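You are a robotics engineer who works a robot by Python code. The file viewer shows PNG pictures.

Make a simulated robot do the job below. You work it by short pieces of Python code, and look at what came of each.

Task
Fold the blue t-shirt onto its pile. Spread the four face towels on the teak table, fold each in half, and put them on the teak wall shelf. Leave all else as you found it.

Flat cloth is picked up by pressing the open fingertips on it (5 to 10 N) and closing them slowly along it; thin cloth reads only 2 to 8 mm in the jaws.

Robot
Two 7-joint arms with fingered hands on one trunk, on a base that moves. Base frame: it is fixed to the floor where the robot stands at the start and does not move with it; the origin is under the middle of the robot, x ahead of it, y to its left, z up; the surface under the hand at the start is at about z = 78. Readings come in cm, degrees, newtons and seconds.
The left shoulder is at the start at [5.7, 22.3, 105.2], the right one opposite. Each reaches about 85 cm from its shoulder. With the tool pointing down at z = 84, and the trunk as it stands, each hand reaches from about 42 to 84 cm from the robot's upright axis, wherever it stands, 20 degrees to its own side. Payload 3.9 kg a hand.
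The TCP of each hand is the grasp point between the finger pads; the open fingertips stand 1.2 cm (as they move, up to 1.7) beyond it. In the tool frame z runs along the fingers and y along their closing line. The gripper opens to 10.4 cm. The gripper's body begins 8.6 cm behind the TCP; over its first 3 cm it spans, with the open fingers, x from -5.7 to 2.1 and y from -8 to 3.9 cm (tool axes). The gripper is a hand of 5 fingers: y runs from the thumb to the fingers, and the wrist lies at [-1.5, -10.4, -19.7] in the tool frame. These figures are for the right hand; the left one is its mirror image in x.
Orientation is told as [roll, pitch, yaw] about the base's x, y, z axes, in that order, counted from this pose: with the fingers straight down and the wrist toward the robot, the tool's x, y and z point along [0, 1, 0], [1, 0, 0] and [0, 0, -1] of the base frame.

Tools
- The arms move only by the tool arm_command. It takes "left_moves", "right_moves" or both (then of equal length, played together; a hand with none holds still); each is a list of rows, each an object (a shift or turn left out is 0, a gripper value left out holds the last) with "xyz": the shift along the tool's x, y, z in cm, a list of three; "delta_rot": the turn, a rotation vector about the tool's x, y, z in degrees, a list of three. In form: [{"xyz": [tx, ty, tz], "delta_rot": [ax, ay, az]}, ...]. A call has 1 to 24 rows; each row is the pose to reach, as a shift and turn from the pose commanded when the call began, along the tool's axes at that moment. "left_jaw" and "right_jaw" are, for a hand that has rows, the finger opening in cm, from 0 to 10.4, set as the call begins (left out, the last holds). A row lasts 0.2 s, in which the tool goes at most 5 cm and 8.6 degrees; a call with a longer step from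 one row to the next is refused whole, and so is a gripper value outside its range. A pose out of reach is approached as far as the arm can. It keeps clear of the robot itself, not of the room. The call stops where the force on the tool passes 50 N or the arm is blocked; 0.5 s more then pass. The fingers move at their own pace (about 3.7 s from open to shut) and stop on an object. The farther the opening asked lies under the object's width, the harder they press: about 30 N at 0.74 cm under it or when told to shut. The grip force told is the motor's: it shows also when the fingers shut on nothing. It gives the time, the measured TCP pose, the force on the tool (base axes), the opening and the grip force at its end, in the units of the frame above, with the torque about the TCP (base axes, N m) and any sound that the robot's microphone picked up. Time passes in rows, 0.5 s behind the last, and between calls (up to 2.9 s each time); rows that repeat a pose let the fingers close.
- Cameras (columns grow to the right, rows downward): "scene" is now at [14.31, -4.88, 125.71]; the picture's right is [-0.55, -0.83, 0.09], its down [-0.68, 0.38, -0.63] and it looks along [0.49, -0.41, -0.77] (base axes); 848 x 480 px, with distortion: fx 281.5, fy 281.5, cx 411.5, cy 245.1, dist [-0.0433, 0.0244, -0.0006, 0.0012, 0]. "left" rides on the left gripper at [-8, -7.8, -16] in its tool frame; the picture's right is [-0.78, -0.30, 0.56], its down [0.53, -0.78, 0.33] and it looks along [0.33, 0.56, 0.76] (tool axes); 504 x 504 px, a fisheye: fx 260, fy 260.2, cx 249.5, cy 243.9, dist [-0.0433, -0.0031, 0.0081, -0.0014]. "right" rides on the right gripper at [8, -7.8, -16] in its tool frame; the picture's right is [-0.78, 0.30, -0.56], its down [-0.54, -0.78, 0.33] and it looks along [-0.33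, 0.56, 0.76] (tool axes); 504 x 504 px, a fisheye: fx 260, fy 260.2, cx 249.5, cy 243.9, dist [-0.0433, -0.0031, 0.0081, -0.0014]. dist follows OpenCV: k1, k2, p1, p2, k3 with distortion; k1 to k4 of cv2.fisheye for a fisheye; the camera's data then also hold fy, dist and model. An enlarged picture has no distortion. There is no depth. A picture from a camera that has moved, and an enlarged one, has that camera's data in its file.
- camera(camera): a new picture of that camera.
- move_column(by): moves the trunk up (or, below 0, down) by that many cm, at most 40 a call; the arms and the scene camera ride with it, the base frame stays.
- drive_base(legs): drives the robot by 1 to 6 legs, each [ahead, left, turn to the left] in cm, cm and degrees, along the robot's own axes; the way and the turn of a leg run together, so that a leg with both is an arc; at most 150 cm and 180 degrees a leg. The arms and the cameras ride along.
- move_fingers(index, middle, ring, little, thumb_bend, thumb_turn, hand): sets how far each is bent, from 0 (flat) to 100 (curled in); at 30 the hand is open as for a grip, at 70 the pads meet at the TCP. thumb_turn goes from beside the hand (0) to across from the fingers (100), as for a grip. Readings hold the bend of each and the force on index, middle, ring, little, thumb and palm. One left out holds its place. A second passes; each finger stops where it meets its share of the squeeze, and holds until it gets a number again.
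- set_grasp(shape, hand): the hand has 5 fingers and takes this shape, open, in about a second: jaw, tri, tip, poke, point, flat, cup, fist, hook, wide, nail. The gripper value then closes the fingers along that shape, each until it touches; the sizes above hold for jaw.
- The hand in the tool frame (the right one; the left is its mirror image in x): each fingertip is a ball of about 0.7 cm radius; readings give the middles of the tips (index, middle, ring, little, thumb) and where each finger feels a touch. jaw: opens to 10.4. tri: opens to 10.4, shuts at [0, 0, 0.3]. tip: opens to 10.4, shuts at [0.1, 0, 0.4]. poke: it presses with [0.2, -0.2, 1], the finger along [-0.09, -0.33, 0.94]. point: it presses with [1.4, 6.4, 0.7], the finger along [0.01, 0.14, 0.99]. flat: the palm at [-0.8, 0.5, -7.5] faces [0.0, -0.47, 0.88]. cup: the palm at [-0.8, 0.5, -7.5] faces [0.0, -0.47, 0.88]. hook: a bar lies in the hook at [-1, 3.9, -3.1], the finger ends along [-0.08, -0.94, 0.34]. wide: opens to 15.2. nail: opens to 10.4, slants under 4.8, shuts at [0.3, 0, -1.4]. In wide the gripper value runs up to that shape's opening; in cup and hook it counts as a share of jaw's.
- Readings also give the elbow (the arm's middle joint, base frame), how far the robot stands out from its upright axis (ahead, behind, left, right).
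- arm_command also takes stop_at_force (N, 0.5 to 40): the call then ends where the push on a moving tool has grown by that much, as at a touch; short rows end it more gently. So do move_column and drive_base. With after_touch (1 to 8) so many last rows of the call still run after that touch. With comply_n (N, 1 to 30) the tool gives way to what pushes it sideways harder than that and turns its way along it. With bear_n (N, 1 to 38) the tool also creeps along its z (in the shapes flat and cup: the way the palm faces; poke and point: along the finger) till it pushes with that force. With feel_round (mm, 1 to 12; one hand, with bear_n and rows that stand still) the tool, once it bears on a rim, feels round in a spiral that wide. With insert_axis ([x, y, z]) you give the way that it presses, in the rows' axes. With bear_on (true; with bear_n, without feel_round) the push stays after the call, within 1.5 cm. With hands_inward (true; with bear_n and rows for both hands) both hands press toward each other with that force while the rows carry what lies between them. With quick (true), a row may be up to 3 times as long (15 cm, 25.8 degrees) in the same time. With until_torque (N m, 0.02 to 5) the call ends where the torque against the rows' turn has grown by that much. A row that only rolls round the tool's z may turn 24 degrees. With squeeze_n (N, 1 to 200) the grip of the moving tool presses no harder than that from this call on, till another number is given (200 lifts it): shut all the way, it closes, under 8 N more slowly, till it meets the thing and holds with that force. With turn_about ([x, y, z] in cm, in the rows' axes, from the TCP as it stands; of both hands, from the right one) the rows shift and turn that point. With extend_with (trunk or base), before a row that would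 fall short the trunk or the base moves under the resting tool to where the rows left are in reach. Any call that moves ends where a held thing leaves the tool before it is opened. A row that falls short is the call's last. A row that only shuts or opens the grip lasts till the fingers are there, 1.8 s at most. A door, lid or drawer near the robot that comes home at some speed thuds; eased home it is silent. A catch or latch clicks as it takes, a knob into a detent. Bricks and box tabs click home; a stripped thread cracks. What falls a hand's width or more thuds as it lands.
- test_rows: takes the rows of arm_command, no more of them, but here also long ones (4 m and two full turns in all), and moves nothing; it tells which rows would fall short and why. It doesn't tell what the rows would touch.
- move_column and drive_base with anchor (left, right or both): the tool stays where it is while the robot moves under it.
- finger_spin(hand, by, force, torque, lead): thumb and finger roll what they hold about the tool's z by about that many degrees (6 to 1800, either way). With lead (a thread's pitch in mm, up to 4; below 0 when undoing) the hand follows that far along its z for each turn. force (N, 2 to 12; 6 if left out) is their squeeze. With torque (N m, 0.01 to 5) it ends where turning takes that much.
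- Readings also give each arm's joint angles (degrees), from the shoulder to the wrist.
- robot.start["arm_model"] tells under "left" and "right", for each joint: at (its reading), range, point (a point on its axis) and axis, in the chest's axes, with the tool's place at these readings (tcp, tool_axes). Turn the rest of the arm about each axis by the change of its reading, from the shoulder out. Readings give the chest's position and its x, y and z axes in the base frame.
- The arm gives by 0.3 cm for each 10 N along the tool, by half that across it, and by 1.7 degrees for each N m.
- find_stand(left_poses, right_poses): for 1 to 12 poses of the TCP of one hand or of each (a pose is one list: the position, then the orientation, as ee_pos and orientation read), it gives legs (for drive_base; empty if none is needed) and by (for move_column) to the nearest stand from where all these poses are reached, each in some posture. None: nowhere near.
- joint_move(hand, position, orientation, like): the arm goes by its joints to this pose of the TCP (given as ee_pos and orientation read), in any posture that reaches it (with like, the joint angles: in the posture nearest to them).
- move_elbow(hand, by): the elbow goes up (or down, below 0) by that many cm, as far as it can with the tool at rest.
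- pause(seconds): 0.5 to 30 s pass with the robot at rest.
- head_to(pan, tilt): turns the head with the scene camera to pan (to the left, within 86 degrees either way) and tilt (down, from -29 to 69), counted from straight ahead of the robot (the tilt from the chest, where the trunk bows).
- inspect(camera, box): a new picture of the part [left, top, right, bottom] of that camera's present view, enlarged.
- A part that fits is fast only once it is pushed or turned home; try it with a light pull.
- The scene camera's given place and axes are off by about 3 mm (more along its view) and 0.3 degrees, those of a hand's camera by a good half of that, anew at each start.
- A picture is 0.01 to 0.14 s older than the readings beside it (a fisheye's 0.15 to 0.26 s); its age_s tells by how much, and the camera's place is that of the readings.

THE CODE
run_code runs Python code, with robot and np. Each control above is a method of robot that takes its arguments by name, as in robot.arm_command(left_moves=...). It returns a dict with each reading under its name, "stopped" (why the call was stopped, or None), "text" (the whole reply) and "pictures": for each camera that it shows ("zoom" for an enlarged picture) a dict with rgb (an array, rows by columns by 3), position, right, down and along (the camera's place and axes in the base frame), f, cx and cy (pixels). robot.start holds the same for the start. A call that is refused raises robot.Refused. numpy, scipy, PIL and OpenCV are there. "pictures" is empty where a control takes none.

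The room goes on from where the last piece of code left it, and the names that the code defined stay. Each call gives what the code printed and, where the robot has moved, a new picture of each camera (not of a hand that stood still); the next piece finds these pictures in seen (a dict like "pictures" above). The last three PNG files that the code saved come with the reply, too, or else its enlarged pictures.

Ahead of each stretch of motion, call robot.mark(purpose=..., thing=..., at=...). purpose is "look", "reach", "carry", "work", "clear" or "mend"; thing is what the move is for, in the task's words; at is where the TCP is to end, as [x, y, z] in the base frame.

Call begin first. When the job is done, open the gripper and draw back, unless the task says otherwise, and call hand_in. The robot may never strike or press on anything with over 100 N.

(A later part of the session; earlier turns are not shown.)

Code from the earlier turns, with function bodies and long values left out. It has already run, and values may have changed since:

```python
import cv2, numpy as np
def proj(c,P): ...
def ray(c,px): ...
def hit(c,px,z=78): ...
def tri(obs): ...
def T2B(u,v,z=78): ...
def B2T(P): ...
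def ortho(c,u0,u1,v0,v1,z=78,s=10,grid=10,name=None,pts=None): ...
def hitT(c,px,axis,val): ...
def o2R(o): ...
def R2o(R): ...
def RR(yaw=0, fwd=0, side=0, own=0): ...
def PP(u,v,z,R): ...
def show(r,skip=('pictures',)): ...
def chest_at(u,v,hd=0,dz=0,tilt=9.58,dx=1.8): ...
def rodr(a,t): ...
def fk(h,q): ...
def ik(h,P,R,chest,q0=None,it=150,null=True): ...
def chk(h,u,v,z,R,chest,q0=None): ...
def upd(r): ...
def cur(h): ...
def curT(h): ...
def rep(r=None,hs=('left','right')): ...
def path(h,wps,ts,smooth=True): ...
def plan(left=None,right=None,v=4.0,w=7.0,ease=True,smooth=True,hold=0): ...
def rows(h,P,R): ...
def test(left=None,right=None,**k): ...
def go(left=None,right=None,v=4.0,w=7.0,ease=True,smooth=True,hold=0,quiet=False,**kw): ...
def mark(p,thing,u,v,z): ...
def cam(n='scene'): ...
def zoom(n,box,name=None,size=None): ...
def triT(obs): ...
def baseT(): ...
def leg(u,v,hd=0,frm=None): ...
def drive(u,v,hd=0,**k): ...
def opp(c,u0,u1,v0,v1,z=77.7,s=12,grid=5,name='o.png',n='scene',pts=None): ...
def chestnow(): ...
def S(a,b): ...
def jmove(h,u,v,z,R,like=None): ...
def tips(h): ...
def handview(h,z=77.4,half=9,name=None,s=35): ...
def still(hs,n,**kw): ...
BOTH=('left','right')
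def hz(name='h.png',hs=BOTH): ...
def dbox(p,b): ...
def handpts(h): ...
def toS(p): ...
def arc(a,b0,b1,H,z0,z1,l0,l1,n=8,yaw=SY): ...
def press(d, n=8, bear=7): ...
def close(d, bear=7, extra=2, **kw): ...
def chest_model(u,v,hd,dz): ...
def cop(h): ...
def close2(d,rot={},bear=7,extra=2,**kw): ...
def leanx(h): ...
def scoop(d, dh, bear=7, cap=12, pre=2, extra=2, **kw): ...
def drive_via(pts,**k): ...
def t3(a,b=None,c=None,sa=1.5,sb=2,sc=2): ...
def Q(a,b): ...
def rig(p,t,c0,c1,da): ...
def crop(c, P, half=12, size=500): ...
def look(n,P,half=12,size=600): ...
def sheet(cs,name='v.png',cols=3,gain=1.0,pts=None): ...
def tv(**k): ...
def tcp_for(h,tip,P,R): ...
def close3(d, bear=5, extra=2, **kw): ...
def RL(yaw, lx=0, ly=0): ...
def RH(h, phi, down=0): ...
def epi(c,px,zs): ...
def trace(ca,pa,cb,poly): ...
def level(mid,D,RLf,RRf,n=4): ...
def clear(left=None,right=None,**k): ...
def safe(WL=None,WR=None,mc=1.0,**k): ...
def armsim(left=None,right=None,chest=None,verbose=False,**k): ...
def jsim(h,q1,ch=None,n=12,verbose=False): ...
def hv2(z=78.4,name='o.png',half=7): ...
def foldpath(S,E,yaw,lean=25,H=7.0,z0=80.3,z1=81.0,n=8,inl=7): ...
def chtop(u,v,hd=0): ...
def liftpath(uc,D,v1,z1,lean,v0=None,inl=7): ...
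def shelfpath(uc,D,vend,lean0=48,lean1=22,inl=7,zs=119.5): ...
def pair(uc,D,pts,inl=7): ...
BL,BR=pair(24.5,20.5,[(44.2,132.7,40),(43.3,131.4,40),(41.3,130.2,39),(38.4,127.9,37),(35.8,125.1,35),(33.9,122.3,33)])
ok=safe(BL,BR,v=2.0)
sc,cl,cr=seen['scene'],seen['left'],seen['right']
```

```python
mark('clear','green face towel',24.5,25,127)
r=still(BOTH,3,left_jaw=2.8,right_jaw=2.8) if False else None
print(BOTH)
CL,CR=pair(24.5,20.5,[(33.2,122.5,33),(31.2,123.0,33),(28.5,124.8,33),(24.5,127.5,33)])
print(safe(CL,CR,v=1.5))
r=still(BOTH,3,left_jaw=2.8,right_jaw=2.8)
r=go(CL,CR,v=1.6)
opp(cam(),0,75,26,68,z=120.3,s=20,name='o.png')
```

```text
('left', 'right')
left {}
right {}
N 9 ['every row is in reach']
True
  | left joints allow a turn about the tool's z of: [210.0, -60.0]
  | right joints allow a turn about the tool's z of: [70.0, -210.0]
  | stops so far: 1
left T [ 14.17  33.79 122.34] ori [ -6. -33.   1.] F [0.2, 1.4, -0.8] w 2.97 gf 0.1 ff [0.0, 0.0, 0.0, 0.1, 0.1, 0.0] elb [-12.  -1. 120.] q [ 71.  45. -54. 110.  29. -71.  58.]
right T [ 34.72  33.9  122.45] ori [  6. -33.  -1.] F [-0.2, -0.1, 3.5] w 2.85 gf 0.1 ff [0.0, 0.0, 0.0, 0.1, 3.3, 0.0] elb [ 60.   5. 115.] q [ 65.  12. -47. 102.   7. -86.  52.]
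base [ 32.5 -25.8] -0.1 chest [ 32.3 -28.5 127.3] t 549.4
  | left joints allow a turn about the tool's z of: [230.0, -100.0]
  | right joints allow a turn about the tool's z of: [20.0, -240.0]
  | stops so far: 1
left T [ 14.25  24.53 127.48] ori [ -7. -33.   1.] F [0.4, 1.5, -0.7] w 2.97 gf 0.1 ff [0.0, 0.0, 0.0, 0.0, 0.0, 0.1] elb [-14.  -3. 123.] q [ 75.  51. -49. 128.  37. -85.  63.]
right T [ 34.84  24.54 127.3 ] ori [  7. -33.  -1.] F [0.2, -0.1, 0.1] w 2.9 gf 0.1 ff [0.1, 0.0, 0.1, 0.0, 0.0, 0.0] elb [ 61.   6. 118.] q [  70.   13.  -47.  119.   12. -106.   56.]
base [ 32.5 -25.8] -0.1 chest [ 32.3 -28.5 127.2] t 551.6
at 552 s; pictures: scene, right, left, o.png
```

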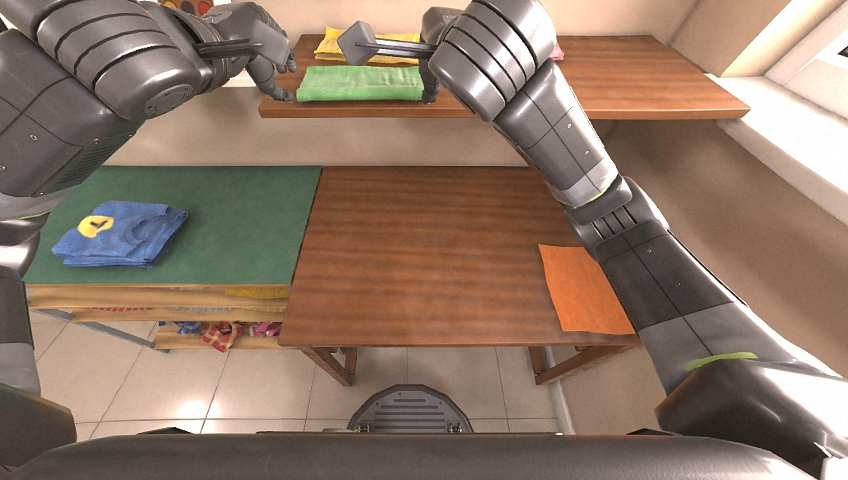

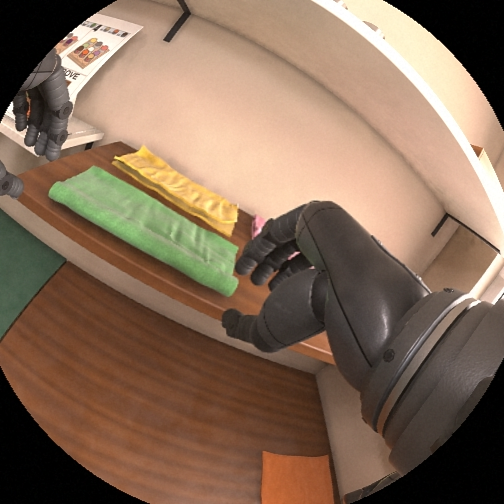

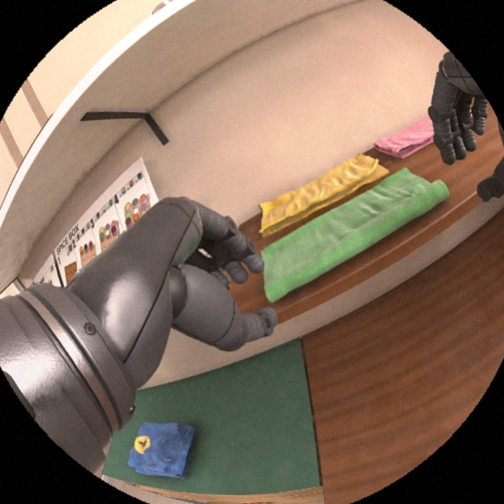

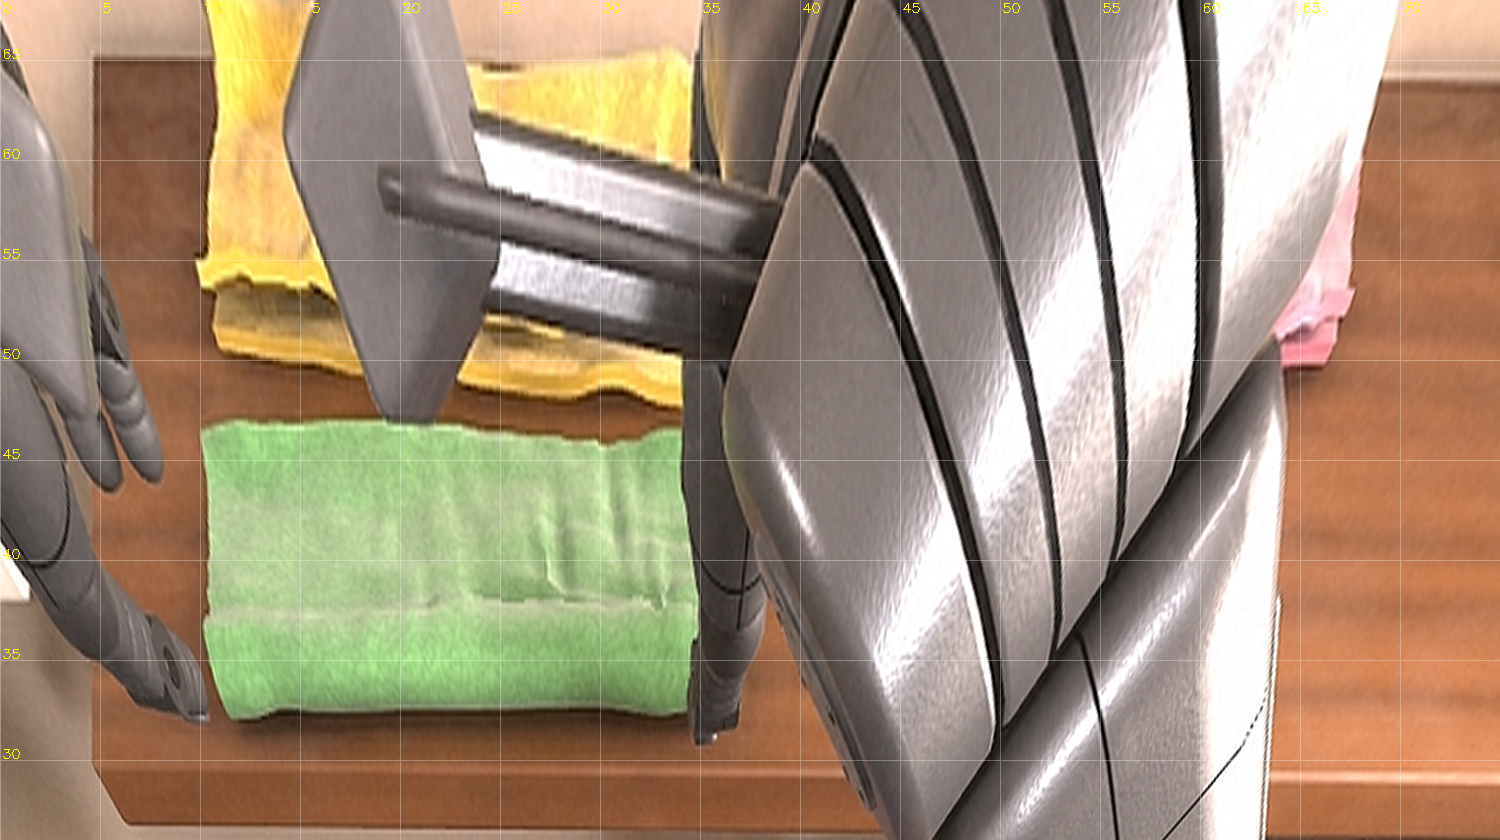

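```python
zoom('right',[40,130,260,310],name='a.png')
zoom('left',[245,125,465,315],name='b.png')
zoom('scene',[285,15,445,115],name='c.png')
```

```text
at 552 s; pictures: a.png, b.png, c.png
```

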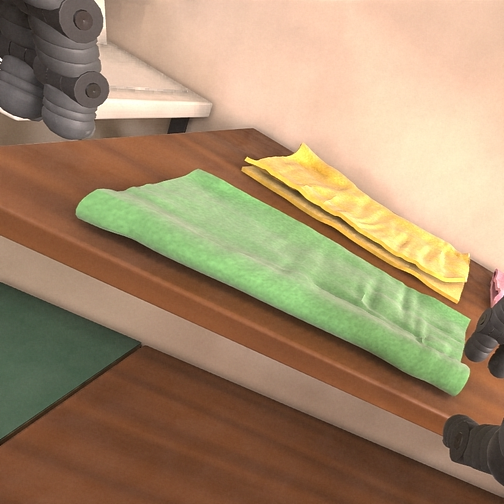

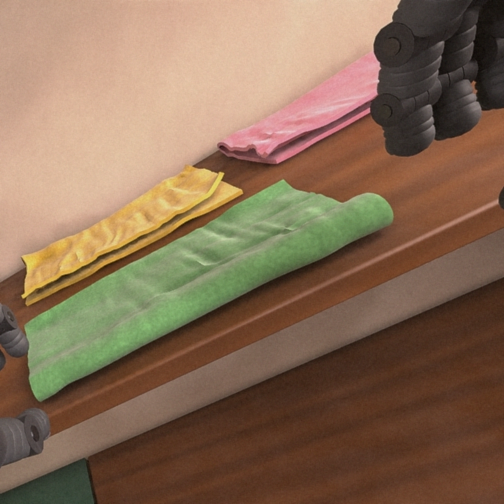

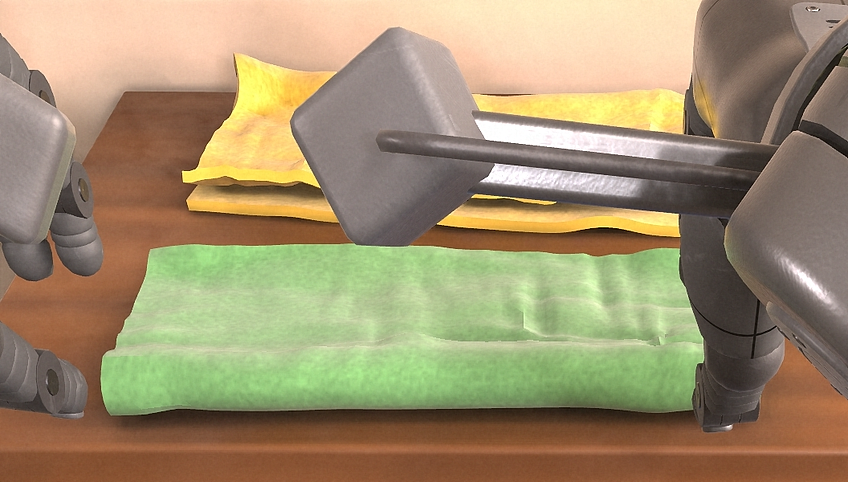

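```python
za=robot.inspect(camera='right',box=[100,135,170,205])['pictures']['zoom']
zb=robot.inspect(camera='left',box=[245,180,315,250])['pictures']['zoom']
zc=robot.inspect(camera='scene',box=[305,18,365,68])['pictures']['zoom']
zd=robot.inspect(camera='left',box=[335,135,405,205])['pictures']['zoom']
ze=robot.inspect(camera='right',box=[185,180,255,250])['pictures']['zoom']
from PIL import Image
print(za['rgb'].shape,zc['rgb'].shape)
W=Image.new('RGB',(1600,1020))
W.paste(Image.fromarray(za['rgb']),(0,0));W.paste(Image.fromarray(zb['rgb']),(500,0));W.paste(Image.fromarray(zc['rgb']),(1000,0))
W.paste(Image.fromarray(zd['rgb']),(0,510));W.paste(Image.fromarray(ze['rgb']),(500,510))
W.save('v.png')
```

```text
(504, 504, 3) (482, 848, 3)
at 552 s; pictures: v.png
```

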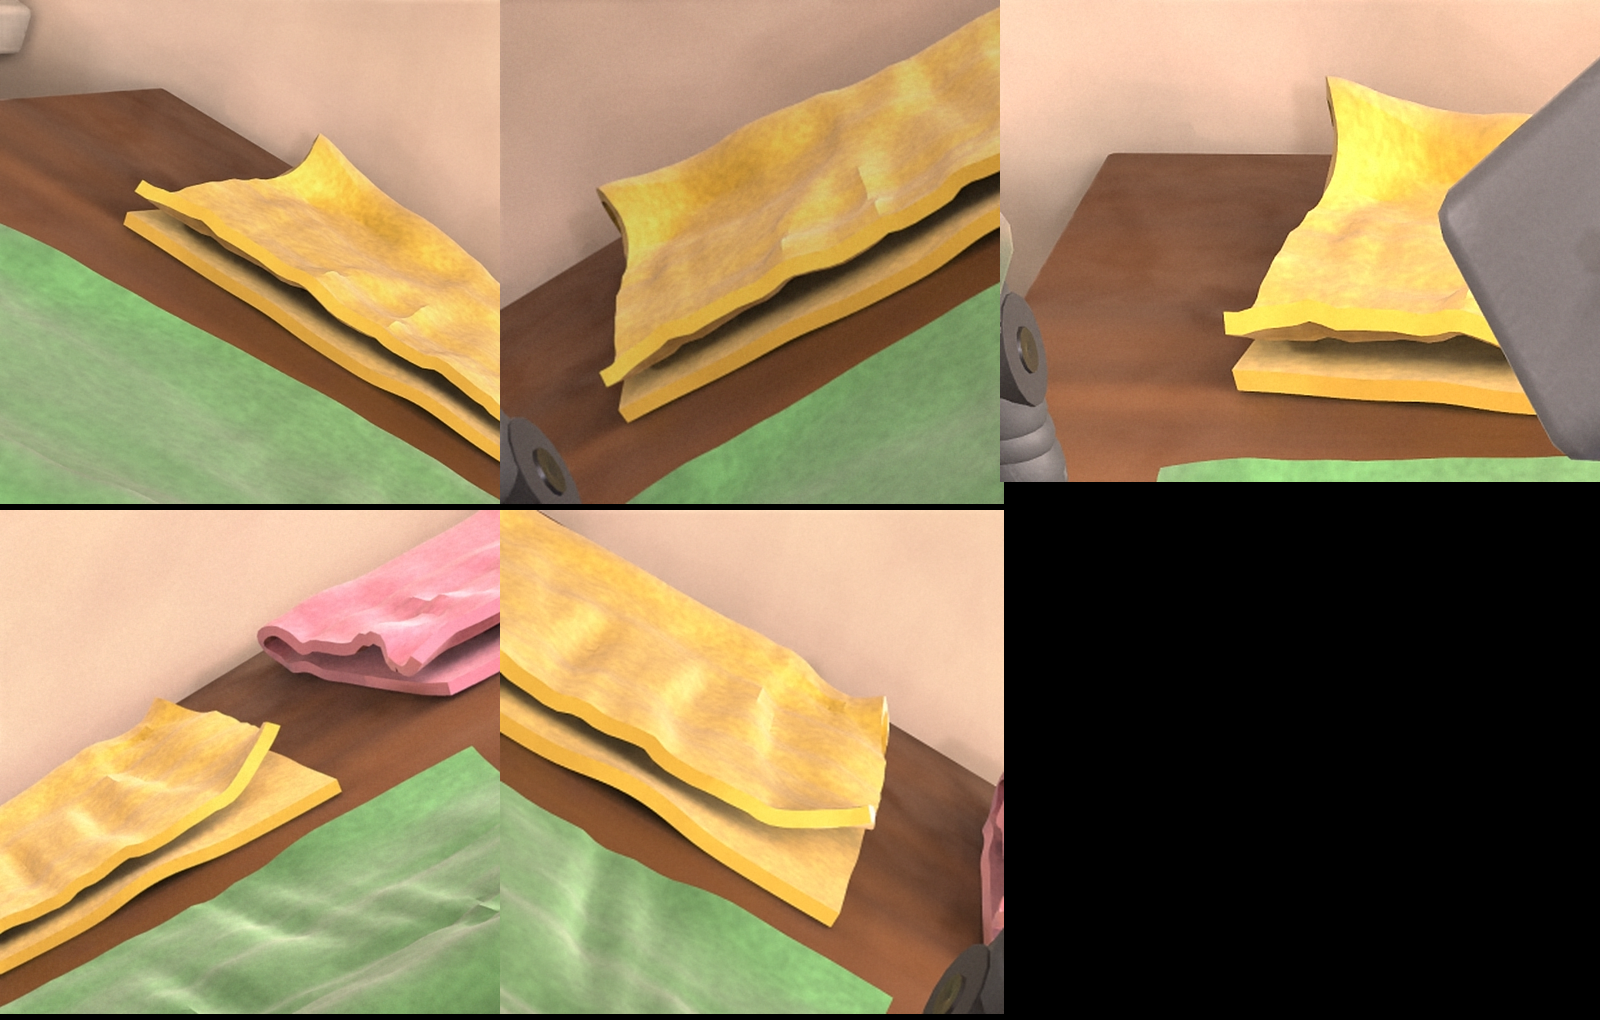

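```python
print('crease L',triT([(za,(320,136)),(zb,(99,188)),(zc,(328,77))]))
print('top FL',triT([(za,(138,186)),(zb,(104,380)),(zc,(225,323))]))
print('bot FL',triT([(za,(126,219)),(zb,(124,414)),(zc,(235,380))]))
print('top FR',triT([(zd,(272,215)),(ze,(372,308))]))
print('bot FR',triT([(zd,(339,275)),(ze,(334,409))]))
print('crease R',triT([(zd,(160,190)),(ze,(386,189))]))
```

```text
crease L (array([ 12.1,  61.5, 123. ]), array([2.9, 4.1, 8.9]))
top FL (array([ 11. ,  51.5, 121.2]), array([ 4.1,  5. , 10.7]))
bot FL (array([ 10.8,  52. , 119.9]), array([ 4.8,  4.9, 11.3]))
top FR (array([ 36.5,  51.9, 121.9]), array([4.8, 6.2]))
bot FR (array([ 36.6,  49.2, 120.1]), array([5.7, 7.3]))
crease R (array([ 36.4,  60.8, 122.1]), array([7.5, 9.7]))
at 552 s; pictures: none, as the robot has not moved
```

```python
def yl(lean,yl_=-3,yr=3):
    L=[[14,36,128.5,RR(yl_,lean,5)],[13.3,50,128,RR(yl_,lean,3)],[13,58.6,125.6,RR(yl_,lean,0)],[13,60.6,123.8,RR(yl_,lean,0)],[13,62.4,122.0,RR(yl_,lean,0)]]
    R=[[34.8,34,128.5,RR(yr,lean,-5)],[34.6,46,128,RR(yr,lean,-3)],[34.2,55.5,125,RR(yr,lean,0)],[34.4,54.6,123,RR(yr,lean,0)],[35,52.6,122.0,RR(yr,lean,0)]]
    return L,R
for lean in (33,38):
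    L,R=yl(lean); print(lean); print(armsim(L,R,v=3)); print(safe(L,R,v=3))
print(chestnow())
```

```text
33
left arm {'teak': (4.9, 15, 0.75)} end elb [  9.   8. 128.] q [ 92.   6. -86.  14.  67. -20.  18.] marg 12
right arm {} end elb [ 47. -20. 159.] q [ 168.  -15.   26.    4.  105.  -21. -114.] marg 2
4.9
left {'white': (3.7, 'wrist'), 'wall': (2.5, 'knuckle')}
right {}
N 16 ['left hand would fall short: row 13, 14, 15, 16 (row 13: the arm is stretched; short by 0.5 cm and 0.0 degrees; no clear posture reaches the last pose from here; it does with the base 10.0 cm ahead and 0.0 to the left; with extend_with the robot looks for a place from which the rows are in reach)', 'right hand would fall short: row 13, 14 (row 13: the arm is stretched; short by 0.9 cm and 0.0 degrees; another posture of the arm reaches the last pose; with extend_with the robot looks for a place from which the rows are in reach)']
False
38
left arm {'teak': (5.4, 15, 0.75)} end elb [ 13.   8. 129.] q [ 92.  -2. -70.   4.  69. -13.  -1.] marg 2
right arm {'teak': (5.1, 15, 0.75)} end elb [ 53.   8. 123.] q [ 80.  -0. -52.  45.   7. -47.  45.] marg 23
5.1
left {'teak': (4.8, 'wrist'), 'white': (3.7, 'wrist'), 'wall': (3.2, 'knuckle')}
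right {'teak': (4.8, 'wrist')}
N 16 ['left hand would fall short: row 14, 15, 16 (row 14: the arm is stretched; short by 1.0 cm and 0.0 degrees; no clear posture reaches the last pose from here; it does with the base 10.0 cm ahead and 0.0 to the left; with extend_with the robot looks for a place from which the rows are in reach)']
False
(array([  6.17, -10.85, 127.23]), array([[ 9.194e-01,  3.934e-01,  2.000e-03],
       [-3.934e-01,  9.194e-01,  1.000e-04],
       [-1.800e-03, -9.000e-04,  1.000e+00]]))
at 552 s; pictures: scene
```

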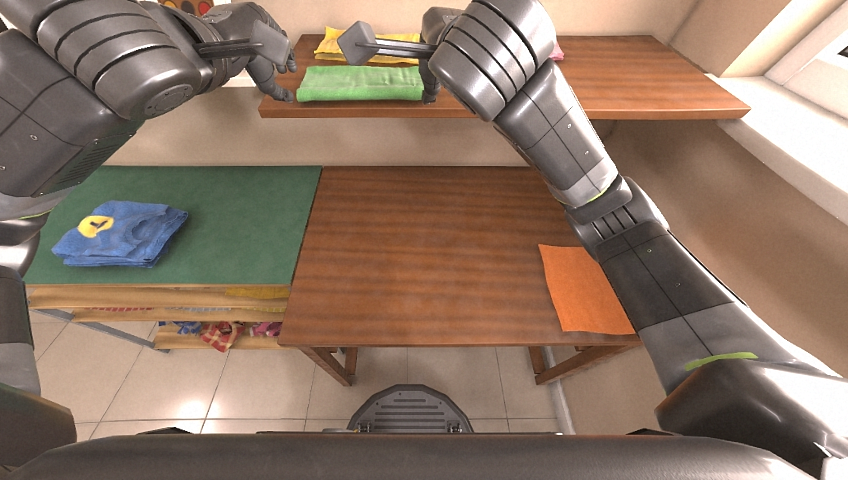

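```python
mark('mend','yellow face towel',15,53,117)
r=robot.set_grasp(shape='flat',hand='left'); upd(r)
r=robot.set_grasp(shape='flat',hand='right'); upd(r)
print(r['text'][:3000])
print(tips('left')); print(tips('right')); print(curT('left'),curT('right'))
```

```text
time_s: 553.4
left_ee_pos: [62.03, -14.9, 127.45]
left_orientation: [-6.8, -33.3, -21.8]
left_ft_force: [0.4, 1.4, -0.7]
left_moment: [-0.16, -0.05, -0.21]
left_gripper_width: 0.0
left_finger_force: 0.1
left_shape: flat
left_bend: [0.0, 0.0, 1.0, 1.0, 71.0, 0.0]
left_finger forces: [0.1, 0.0, 0.0, 0.0, 0.0, 0.0]
left_fingertips: [[-1.11, 9.63, -2.43], [1.03, 10.39, -1.7], [3.2, 9.41, -2.06], [5.46, 7.51, -3.57], [-4.0, 5.53, -4.77]]
left_joint angles: [75.4, 50.7, -48.8, 127.8, 37.0, -84.9, 62.7]
left_elbow: [47.8, 22.0, 123.0]
right_ee_pos: [53.99, -33.84, 127.3]
right_orientation: [6.5, -32.9, -23.8]
right_ft_force: [0.2, -0.1, 0.4]
right_moment: [0.01, 0.04, 0.03]
right_gripper_width: 9.59
right_finger_force: 0.1
right_shape: flat
right_bend: [3.0, 2.0, 6.0, 9.0, 34.0, 8.0]
right_finger forces: [0.1, 0.0, 0.0, 0.0, 0.1, 0.1]
right_fingertips: [[1.25, 9.3, -2.22], [-1.06, 10.34, -1.79], [-3.24, 9.12, -1.59], [-5.35, 7.13, -3.13], [4.59, 5.39, -4.57]]
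right_joint angles: [70.1, 12.9, -46.6, 118.9, 12.3, -105.6, 55.5]
right_elbow: [26.9, -50.5, 117.59]
trunk travel left (down, up): [-38.7, 0.4]
robot x, y, heading: [8.56, -12.07, -23.1]
stands out: [59.0, 30.0, 54.0, 35.0]
chest position: [6.19, -10.84, 127.23]
chest axes: [[0.9194, -0.3934, -0.0019], [0.3934, 0.9194, -0.001], [0.0021, 0.0002, 1.0]]
head pan, tilt: [0.0, 55.0]
stops so far: 1
[[ 14.91629305  31.21331951 134.86366332]
 [ 12.85367815  32.34266584 134.46329268]
 [ 10.67510913  31.42255452 134.00927485]
 [  8.30016864  29.10799787 133.99566642]
 [ 17.61074535  26.37833247 134.84070381]]
[[ 33.91781414  31.0920851  134.32230629]
 [ 36.18148391  32.30790594 134.30893186]
 [ 38.31369763  31.49570297 133.27221058]
 [ 40.55112458  29.09201619 133.27544576]
 [ 30.79919755  26.37862641 134.47637666]]
[ 14.24130906  24.54579427 127.45      ] [ 34.81714925  24.54538282 127.3       ]
at 553 s; pictures: scene, right, left
```

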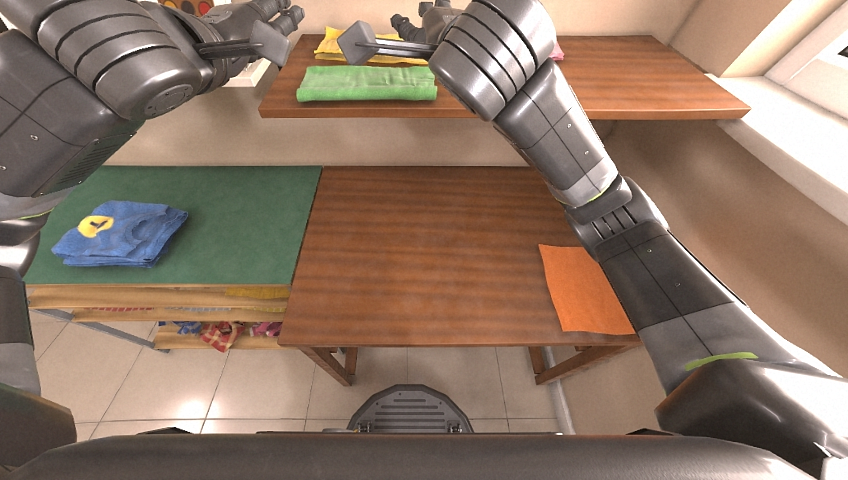

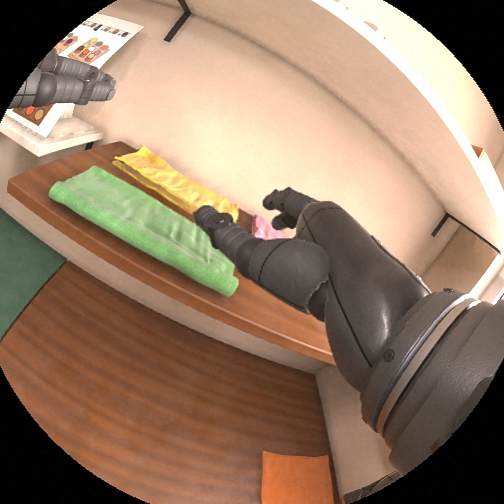

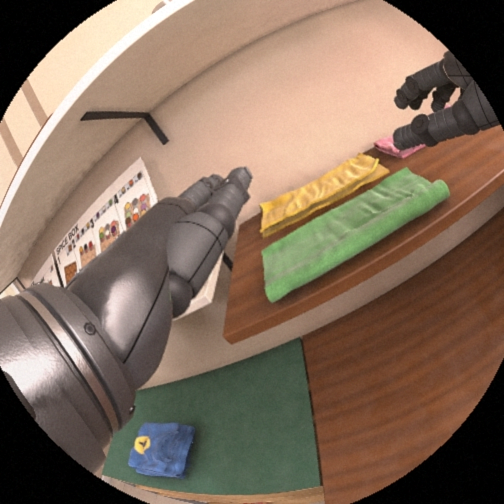

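```python
def tipw(h,u,v,z,R):
    # waypoint whose flat middle fingertip lies at u,v,z
    t=np.array([1.03 if h=='left' else -1.03,10.39,-1.7])
    P=np.array(T2B(u,v,z))-R@t
    q=B2T(P); return [q[0],q[1],q[2],R]
print(type(RR(0,20,0)),np.array(RR(0,20,0)).shape)
print(tipw('left',12.85,32.34,134.46,RR(-3,33,7))[:3],curT('left'))
FL=[tipw('left',13,42,132.5,RR(-2,28,4)),tipw('left',13,54,129,RR(-1,23,2)),tipw('left',13,60.5,126.3,RR(0,20,0)),tipw('left',13,62.0,124.6,RR(0,20,0))]
FR=[tipw('right',36,39,132.5,RR(2,28,-4)),tipw('right',35.8,48,129,RR(1,23,-2)),tipw('right',35.6,53.4,126.0,RR(0,20,0)),tipw('right',35.6,54.2,124.0,RR(0,20,0))]
EL=[tipw('left',13,63,121.5,RR(0,20,0))]; ER=[tipw('right',35.6,53.4,121.5,RR(0,20,0))]
print([np.round(w[:3],1) for w in FL+EL]);print([np.round(w[:3],1) for w in FR+ER])
print(armsim(FL+EL,FR+ER,v=3)); print(safe(FL+EL,FR+ER,v=3))
```

```text
<class 'numpy.ndarray'> (3, 3)
[np.float64(14.197225141475633), np.float64(24.51883169615691), np.float64(127.46590886668352)] [ 14.24130906  24.54579427 127.45      ]
[array([ 14.1,  33.6, 126.2]), array([ 14. ,  45.1, 123.4]), array([ 14. ,  51.3, 121.1]), array([ 14. ,  52.8, 119.4]), array([ 14. ,  53.8, 116.3])]
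[array([ 34.9,  30.6, 126.2]), array([ 34.8,  39.1, 123.4]), array([ 34.6,  44.2, 120.8]), array([ 34.6,  45. , 118.8]), array([ 34.6,  44.2, 116.3])]
left arm {'teak': (5.4, 12, 0.75)} end elb [  6.   8. 126.] q [ 87.  10. -59.  30.  43. -47.  22.] marg 28
right arm {} end elb [ 55.   7. 119.] q [ 74.   4. -49.  64.  16. -73.  43.] marg 27
5.4
left {'teak': (1.0, 'knuckle'), 'b1h': (4.0, 'knuckle')}
right {'teak': (1.0, 'knuckle')}
N 13 ['every row is in reach']
True
at 553 s; pictures: scene
```

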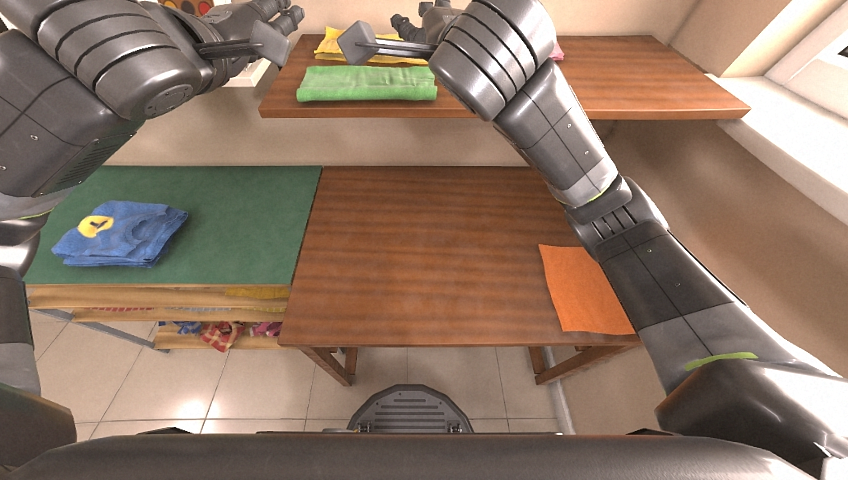

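```python
mark('mend','yellow face towel',14,53.8,116.3)
r=go(FL,FR,v=3.4)
print(tips('left')); print(tips('right'))
zoom('right',[0,100,300,400],name='a.png')
zoom('left',[200,90,500,390],name='b.png')
```

```text
| left joints allow a turn about the tool's z of: [20.0, -30.0]
  | right joints allow a turn about the tool's z of: [50.0, -70.0]
  | stops so far: 1
left T [ 14.11  52.87 119.53] ori [  0. -20.  -0.] F [0.2, 1.0, -0.2] w 0.0 gf 0.0 ff [0.0, 0.0, 0.1, 0.0, 0.0, 0.0] elb [  5.   8. 127.] q [ 87.  13. -57.  38.  41. -53.  23.]
right T [ 34.56  45.04 118.94] ori [ -0. -20.   0.] F [-0.1, 0.1, 0.2] w 0.0 gf 0.0 ff [0.0, 0.0, 0.1, 0.0, 0.0, 0.0] elb [ 55.   8. 122.] q [ 78.   3. -51.  61.  19. -73.  43.]
base [ 32.5 -25.8] -0.1 chest [ 32.4 -28.2 127.3] t 556.3
[[ 15.29070259  61.0695997  125.11778935]
 [ 13.13429172  62.03935354 124.51681545]
 [ 10.97895163  61.01508214 124.70884986]
 [  8.70819305  58.72496594 125.48132852]
 [ 18.15631279  56.39850191 125.8967782 ]]
[[ 33.28463198  53.18950776 124.59625964]
 [ 35.61901937  54.26755239 124.38997038]
 [ 37.71471251  53.1857246  124.00071607]
 [ 40.02680409  50.88244635 124.85718665]
 [ 30.47828325  48.66508001 125.19279994]]
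at 556 s; pictures: scene, right, left, a.png, b.png
```

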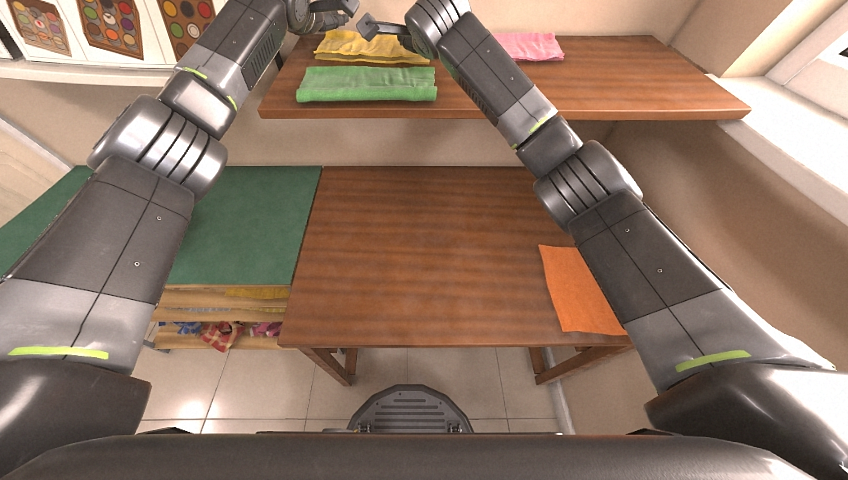

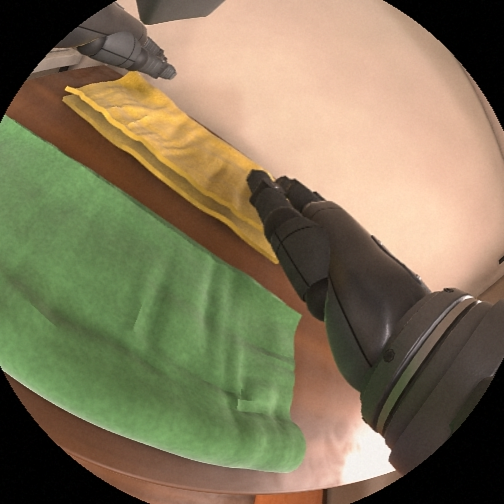

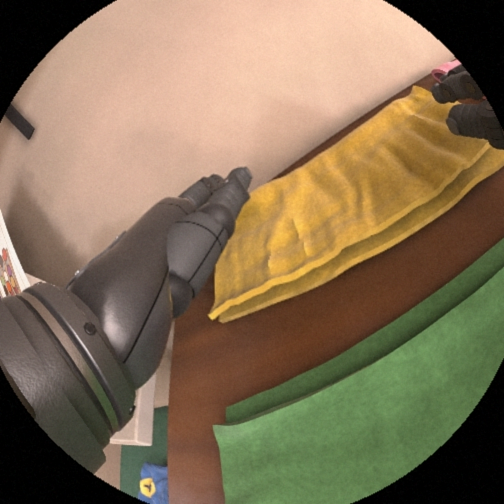

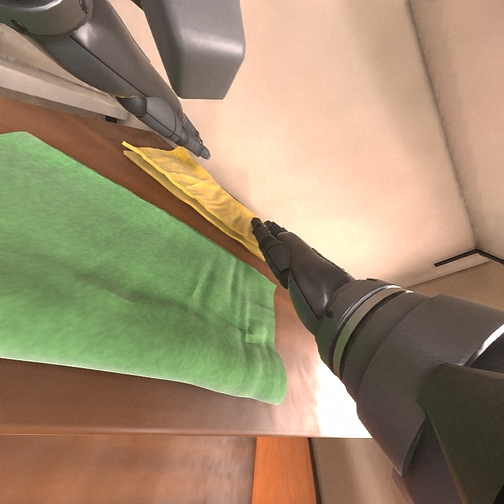

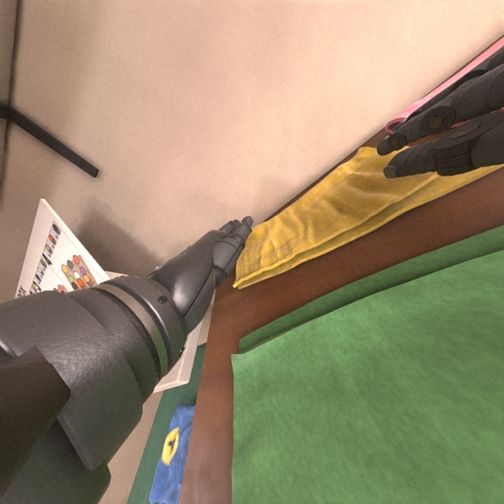

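```python
EL=[tipw('left',13,62.5,123.7,RR(0,20,0)),tipw('left',13,63.0,123.2,RR(0,20,0))]; ER=[tipw('right',35.6,53.9,123.5,RR(0,20,0)),tipw('right',35.6,53.3,123.1,RR(0,20,0))]
r=go(EL,ER,v=0.5,hold=6,bear_n=3.5)
print(tips('left')); print(tips('right'))
```

```text
| left joints allow a turn about the tool's z of: [20.0, -30.0]
  | right joints allow a turn about the tool's z of: [60.0, -80.0]
  | stops so far: 1
left T [ 14.07  53.62 116.26] ori [  0. -20.   0.] F [0.1, 0.9, -0.1] w 0.0 gf 0.1 ff [0.0, 0.0, 0.0, 0.1, 0.0, 0.1] elb [  5.   8. 126.] q [ 85.  12. -57.  34.  40. -49.  24.]
right T [ 34.55  43.89 116.34] ori [ -0. -20.  -0.] F [0.2, -0.2, 0.5] w 0.0 gf 0.1 ff [0.0, 0.0, 0.0, 0.1, 0.0, 0.0] elb [ 56.   7. 120.] q [ 74.   4. -52.  66.  17. -74.  45.]
base [ 32.5 -25.8] -0.1 chest [ 32.4 -28.2 127.3] t 559.0
[[ 15.15319096  61.84176233 121.83528309]
 [ 13.05822001  62.83809106 121.29990864]
 [ 10.84286689  61.74395798 121.41942163]
 [  8.59355925  59.43287767 122.19222362]
 [ 18.0634892   57.20055238 122.62713808]]
[[ 33.34651101  52.04483212 121.99625964]
 [ 35.68045306  53.17007337 121.75080771]
 [ 37.76663375  52.07227758 121.50081864]
 [ 40.06829375  49.67902275 122.25718665]
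 [ 30.50078656  47.54506634 122.59279994]]
at 559 s; pictures: scene, right, left
```

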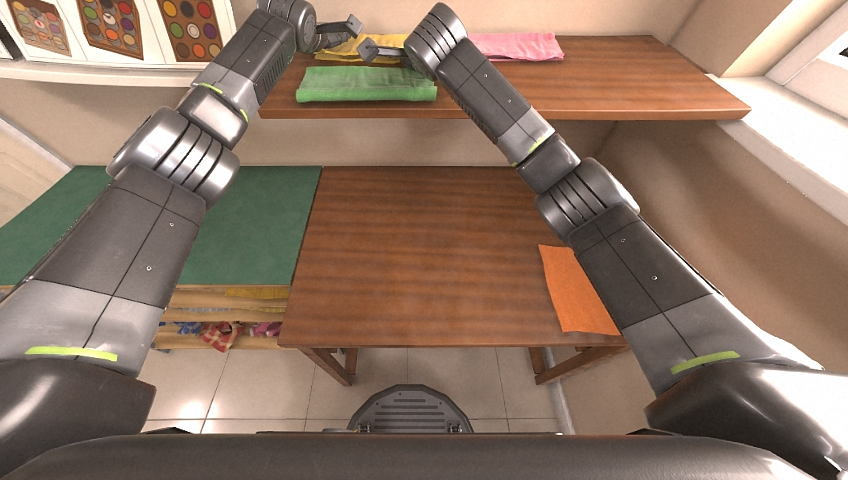

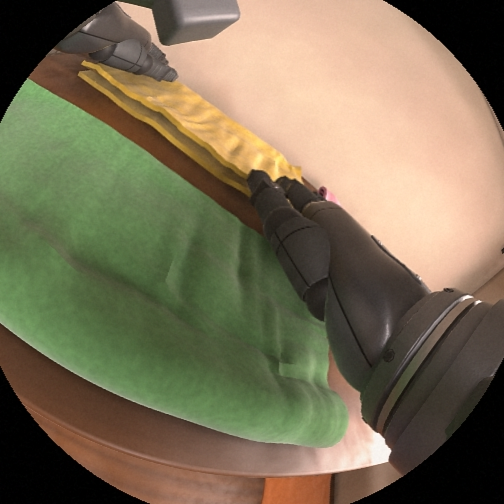

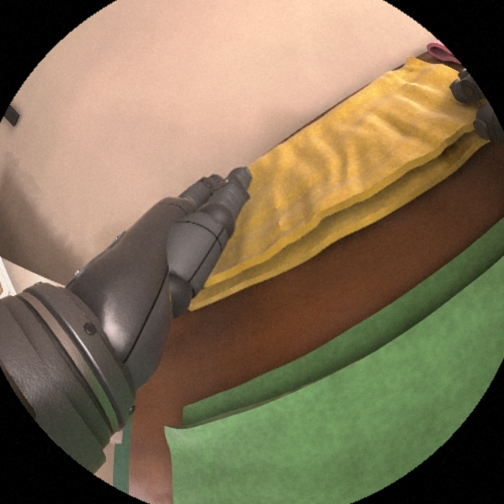

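```python
r=still(BOTH,6,bear_n=3.0)
print(tips('left')[1],tips('right')[1])
UL=[tipw('left',13,62.6,124.5,RR(0,20,0)),tipw('left',13,58,128,RR(0,21,0)),tipw('left',13.5,48,131,RR(-1,23,2))]
UR=[tipw('right',35.6,53,124.5,RR(0,20,0)),tipw('right',35.8,50,128,RR(0,21,0)),tipw('right',36.5,44,131,RR(1,23,-2))]
mark('clear','yellow face towel',14,39,125)
r=go(UL,UR,v=3.0)
zoom('right',[30,90,290,310],name='a.png')
zoom('left',[225,90,485,330],name='b.png')
zoom('scene',[285,15,445,115],name='c.png')
```

```text
| left joints allow a turn about the tool's z of: [20.0, -30.0]
  | right joints allow a turn about the tool's z of: [60.0, -80.0]
  | stops so far: 1
left T [ 14.02  53.43 115.47] ori [  0. -20.   0.] F [0.3, 1.1, 0.5] w 0.0 gf 0.0 ff [0.0, 0.0, 0.0, 0.0, 0.0, 0.1] elb [  5.   8. 125.] q [ 84.  12. -57.  36.  39. -49.  25.]
right T [ 34.57  43.85 116.02] ori [  0. -20.  -0.] F [-0.5, 0.0, 1.7] w 0.0 gf 0.1 ff [0.0, 0.0, 0.1, 0.1, 0.0, 0.0] elb [ 56.   7. 120.] q [ 74.   5. -52.  66.  16. -74.  46.]
base [ 32.5 -25.8] -0.1 chest [ 32.4 -28.3 127.3] t 560.8
[ 12.91066852  62.81272203 121.2288414 ] [ 35.66524343  53.12464772 121.56147671]
  | left joints allow a turn about the tool's z of: [100.0, -110.0]
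  | right joints allow a turn about the tool's z of: [50.0, -120.0]
  | stops so far: 1
left T [ 14.41  39.03 125.44] ori [ -2. -23.  -0.] F [0.3, 1.2, -0.1] w 9.59 gf 0.0 ff [0.1, 0.0, 0.1, 0.0, 0.0, 0.1] elb [ -7.   3. 124.] q [ 81.  34. -54.  89.  39. -76.  43.]
right T [ 35.46  35.14 125.34] ori [  2. -23.   0.] F [-0.3, 0.0, 0.4] w 9.59 gf 0.1 ff [0.0, 0.0, 0.1, 0.0, 0.0, 0.1] elb [ 59.   7. 121.] q [ 77.  10. -48.  90.  20. -93.  48.]
base [ 32.5 -25.8] -0.1 chest [ 32.3 -28.4 127.3] t 563.1
at 563 s; pictures: scene, right, left, a.png, b.png, c.png
```

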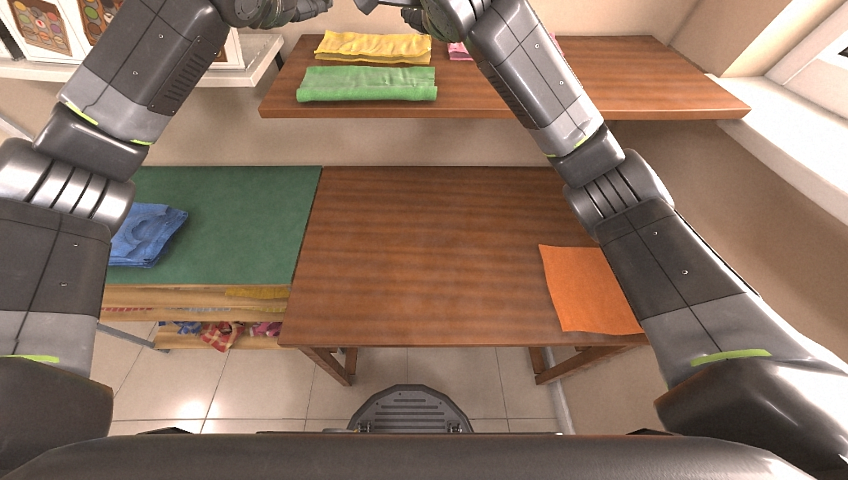

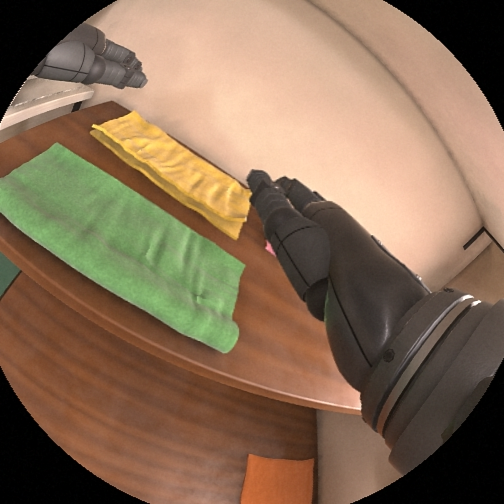

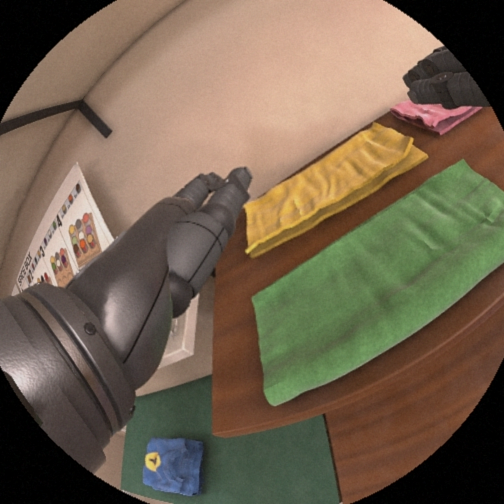

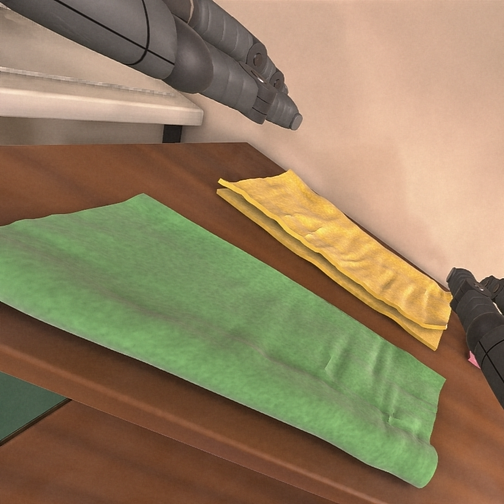

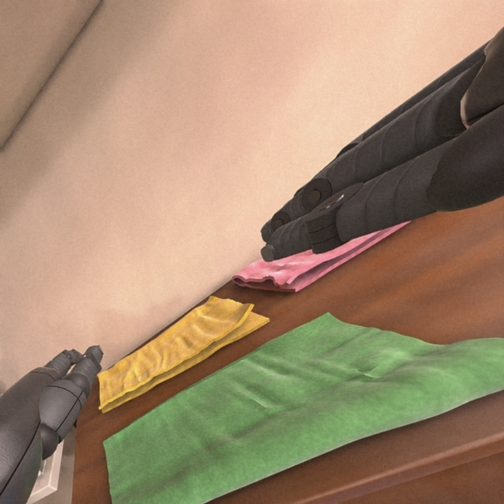

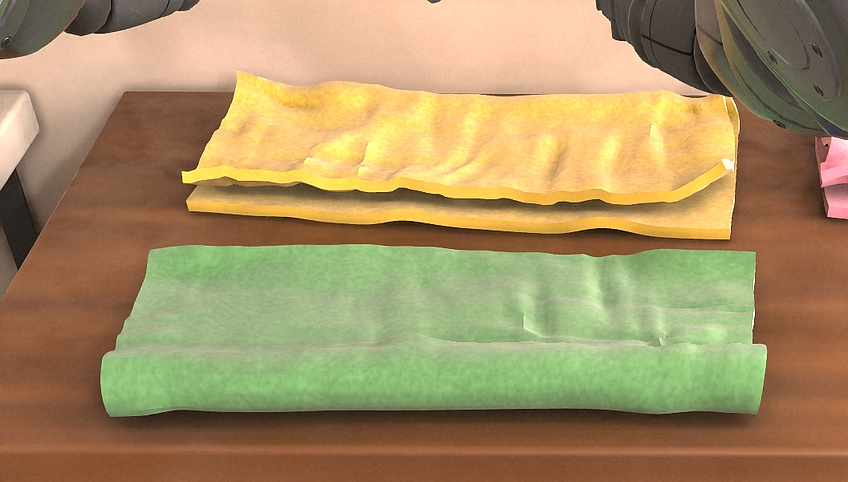

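```python
opp(cam(),60,102,-3,36,z=78.2,s=26,name='o.png')
import types
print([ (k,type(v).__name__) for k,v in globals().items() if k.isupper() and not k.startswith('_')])
```

```text
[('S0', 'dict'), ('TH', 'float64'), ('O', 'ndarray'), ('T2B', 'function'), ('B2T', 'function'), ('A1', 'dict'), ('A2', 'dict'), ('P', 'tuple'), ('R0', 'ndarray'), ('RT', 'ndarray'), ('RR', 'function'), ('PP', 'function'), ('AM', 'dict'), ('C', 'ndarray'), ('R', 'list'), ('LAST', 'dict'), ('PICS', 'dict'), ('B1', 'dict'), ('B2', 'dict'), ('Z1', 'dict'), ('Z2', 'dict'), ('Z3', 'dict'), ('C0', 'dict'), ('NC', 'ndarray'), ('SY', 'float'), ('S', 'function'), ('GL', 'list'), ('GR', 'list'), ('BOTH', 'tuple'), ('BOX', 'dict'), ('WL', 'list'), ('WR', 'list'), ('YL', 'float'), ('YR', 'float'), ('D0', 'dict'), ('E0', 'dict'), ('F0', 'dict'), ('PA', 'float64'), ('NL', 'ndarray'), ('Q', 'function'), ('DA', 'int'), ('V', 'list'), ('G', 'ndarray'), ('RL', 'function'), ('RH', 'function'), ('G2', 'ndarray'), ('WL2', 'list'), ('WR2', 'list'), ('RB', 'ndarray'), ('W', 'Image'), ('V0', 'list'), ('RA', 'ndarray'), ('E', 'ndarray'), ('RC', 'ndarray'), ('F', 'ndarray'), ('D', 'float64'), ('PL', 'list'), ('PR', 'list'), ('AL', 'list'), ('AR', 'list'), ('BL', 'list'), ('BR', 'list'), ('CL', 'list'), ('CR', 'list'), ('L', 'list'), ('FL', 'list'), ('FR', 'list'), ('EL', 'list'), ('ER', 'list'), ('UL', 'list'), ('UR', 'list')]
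at 563 s; pictures: o.png
```

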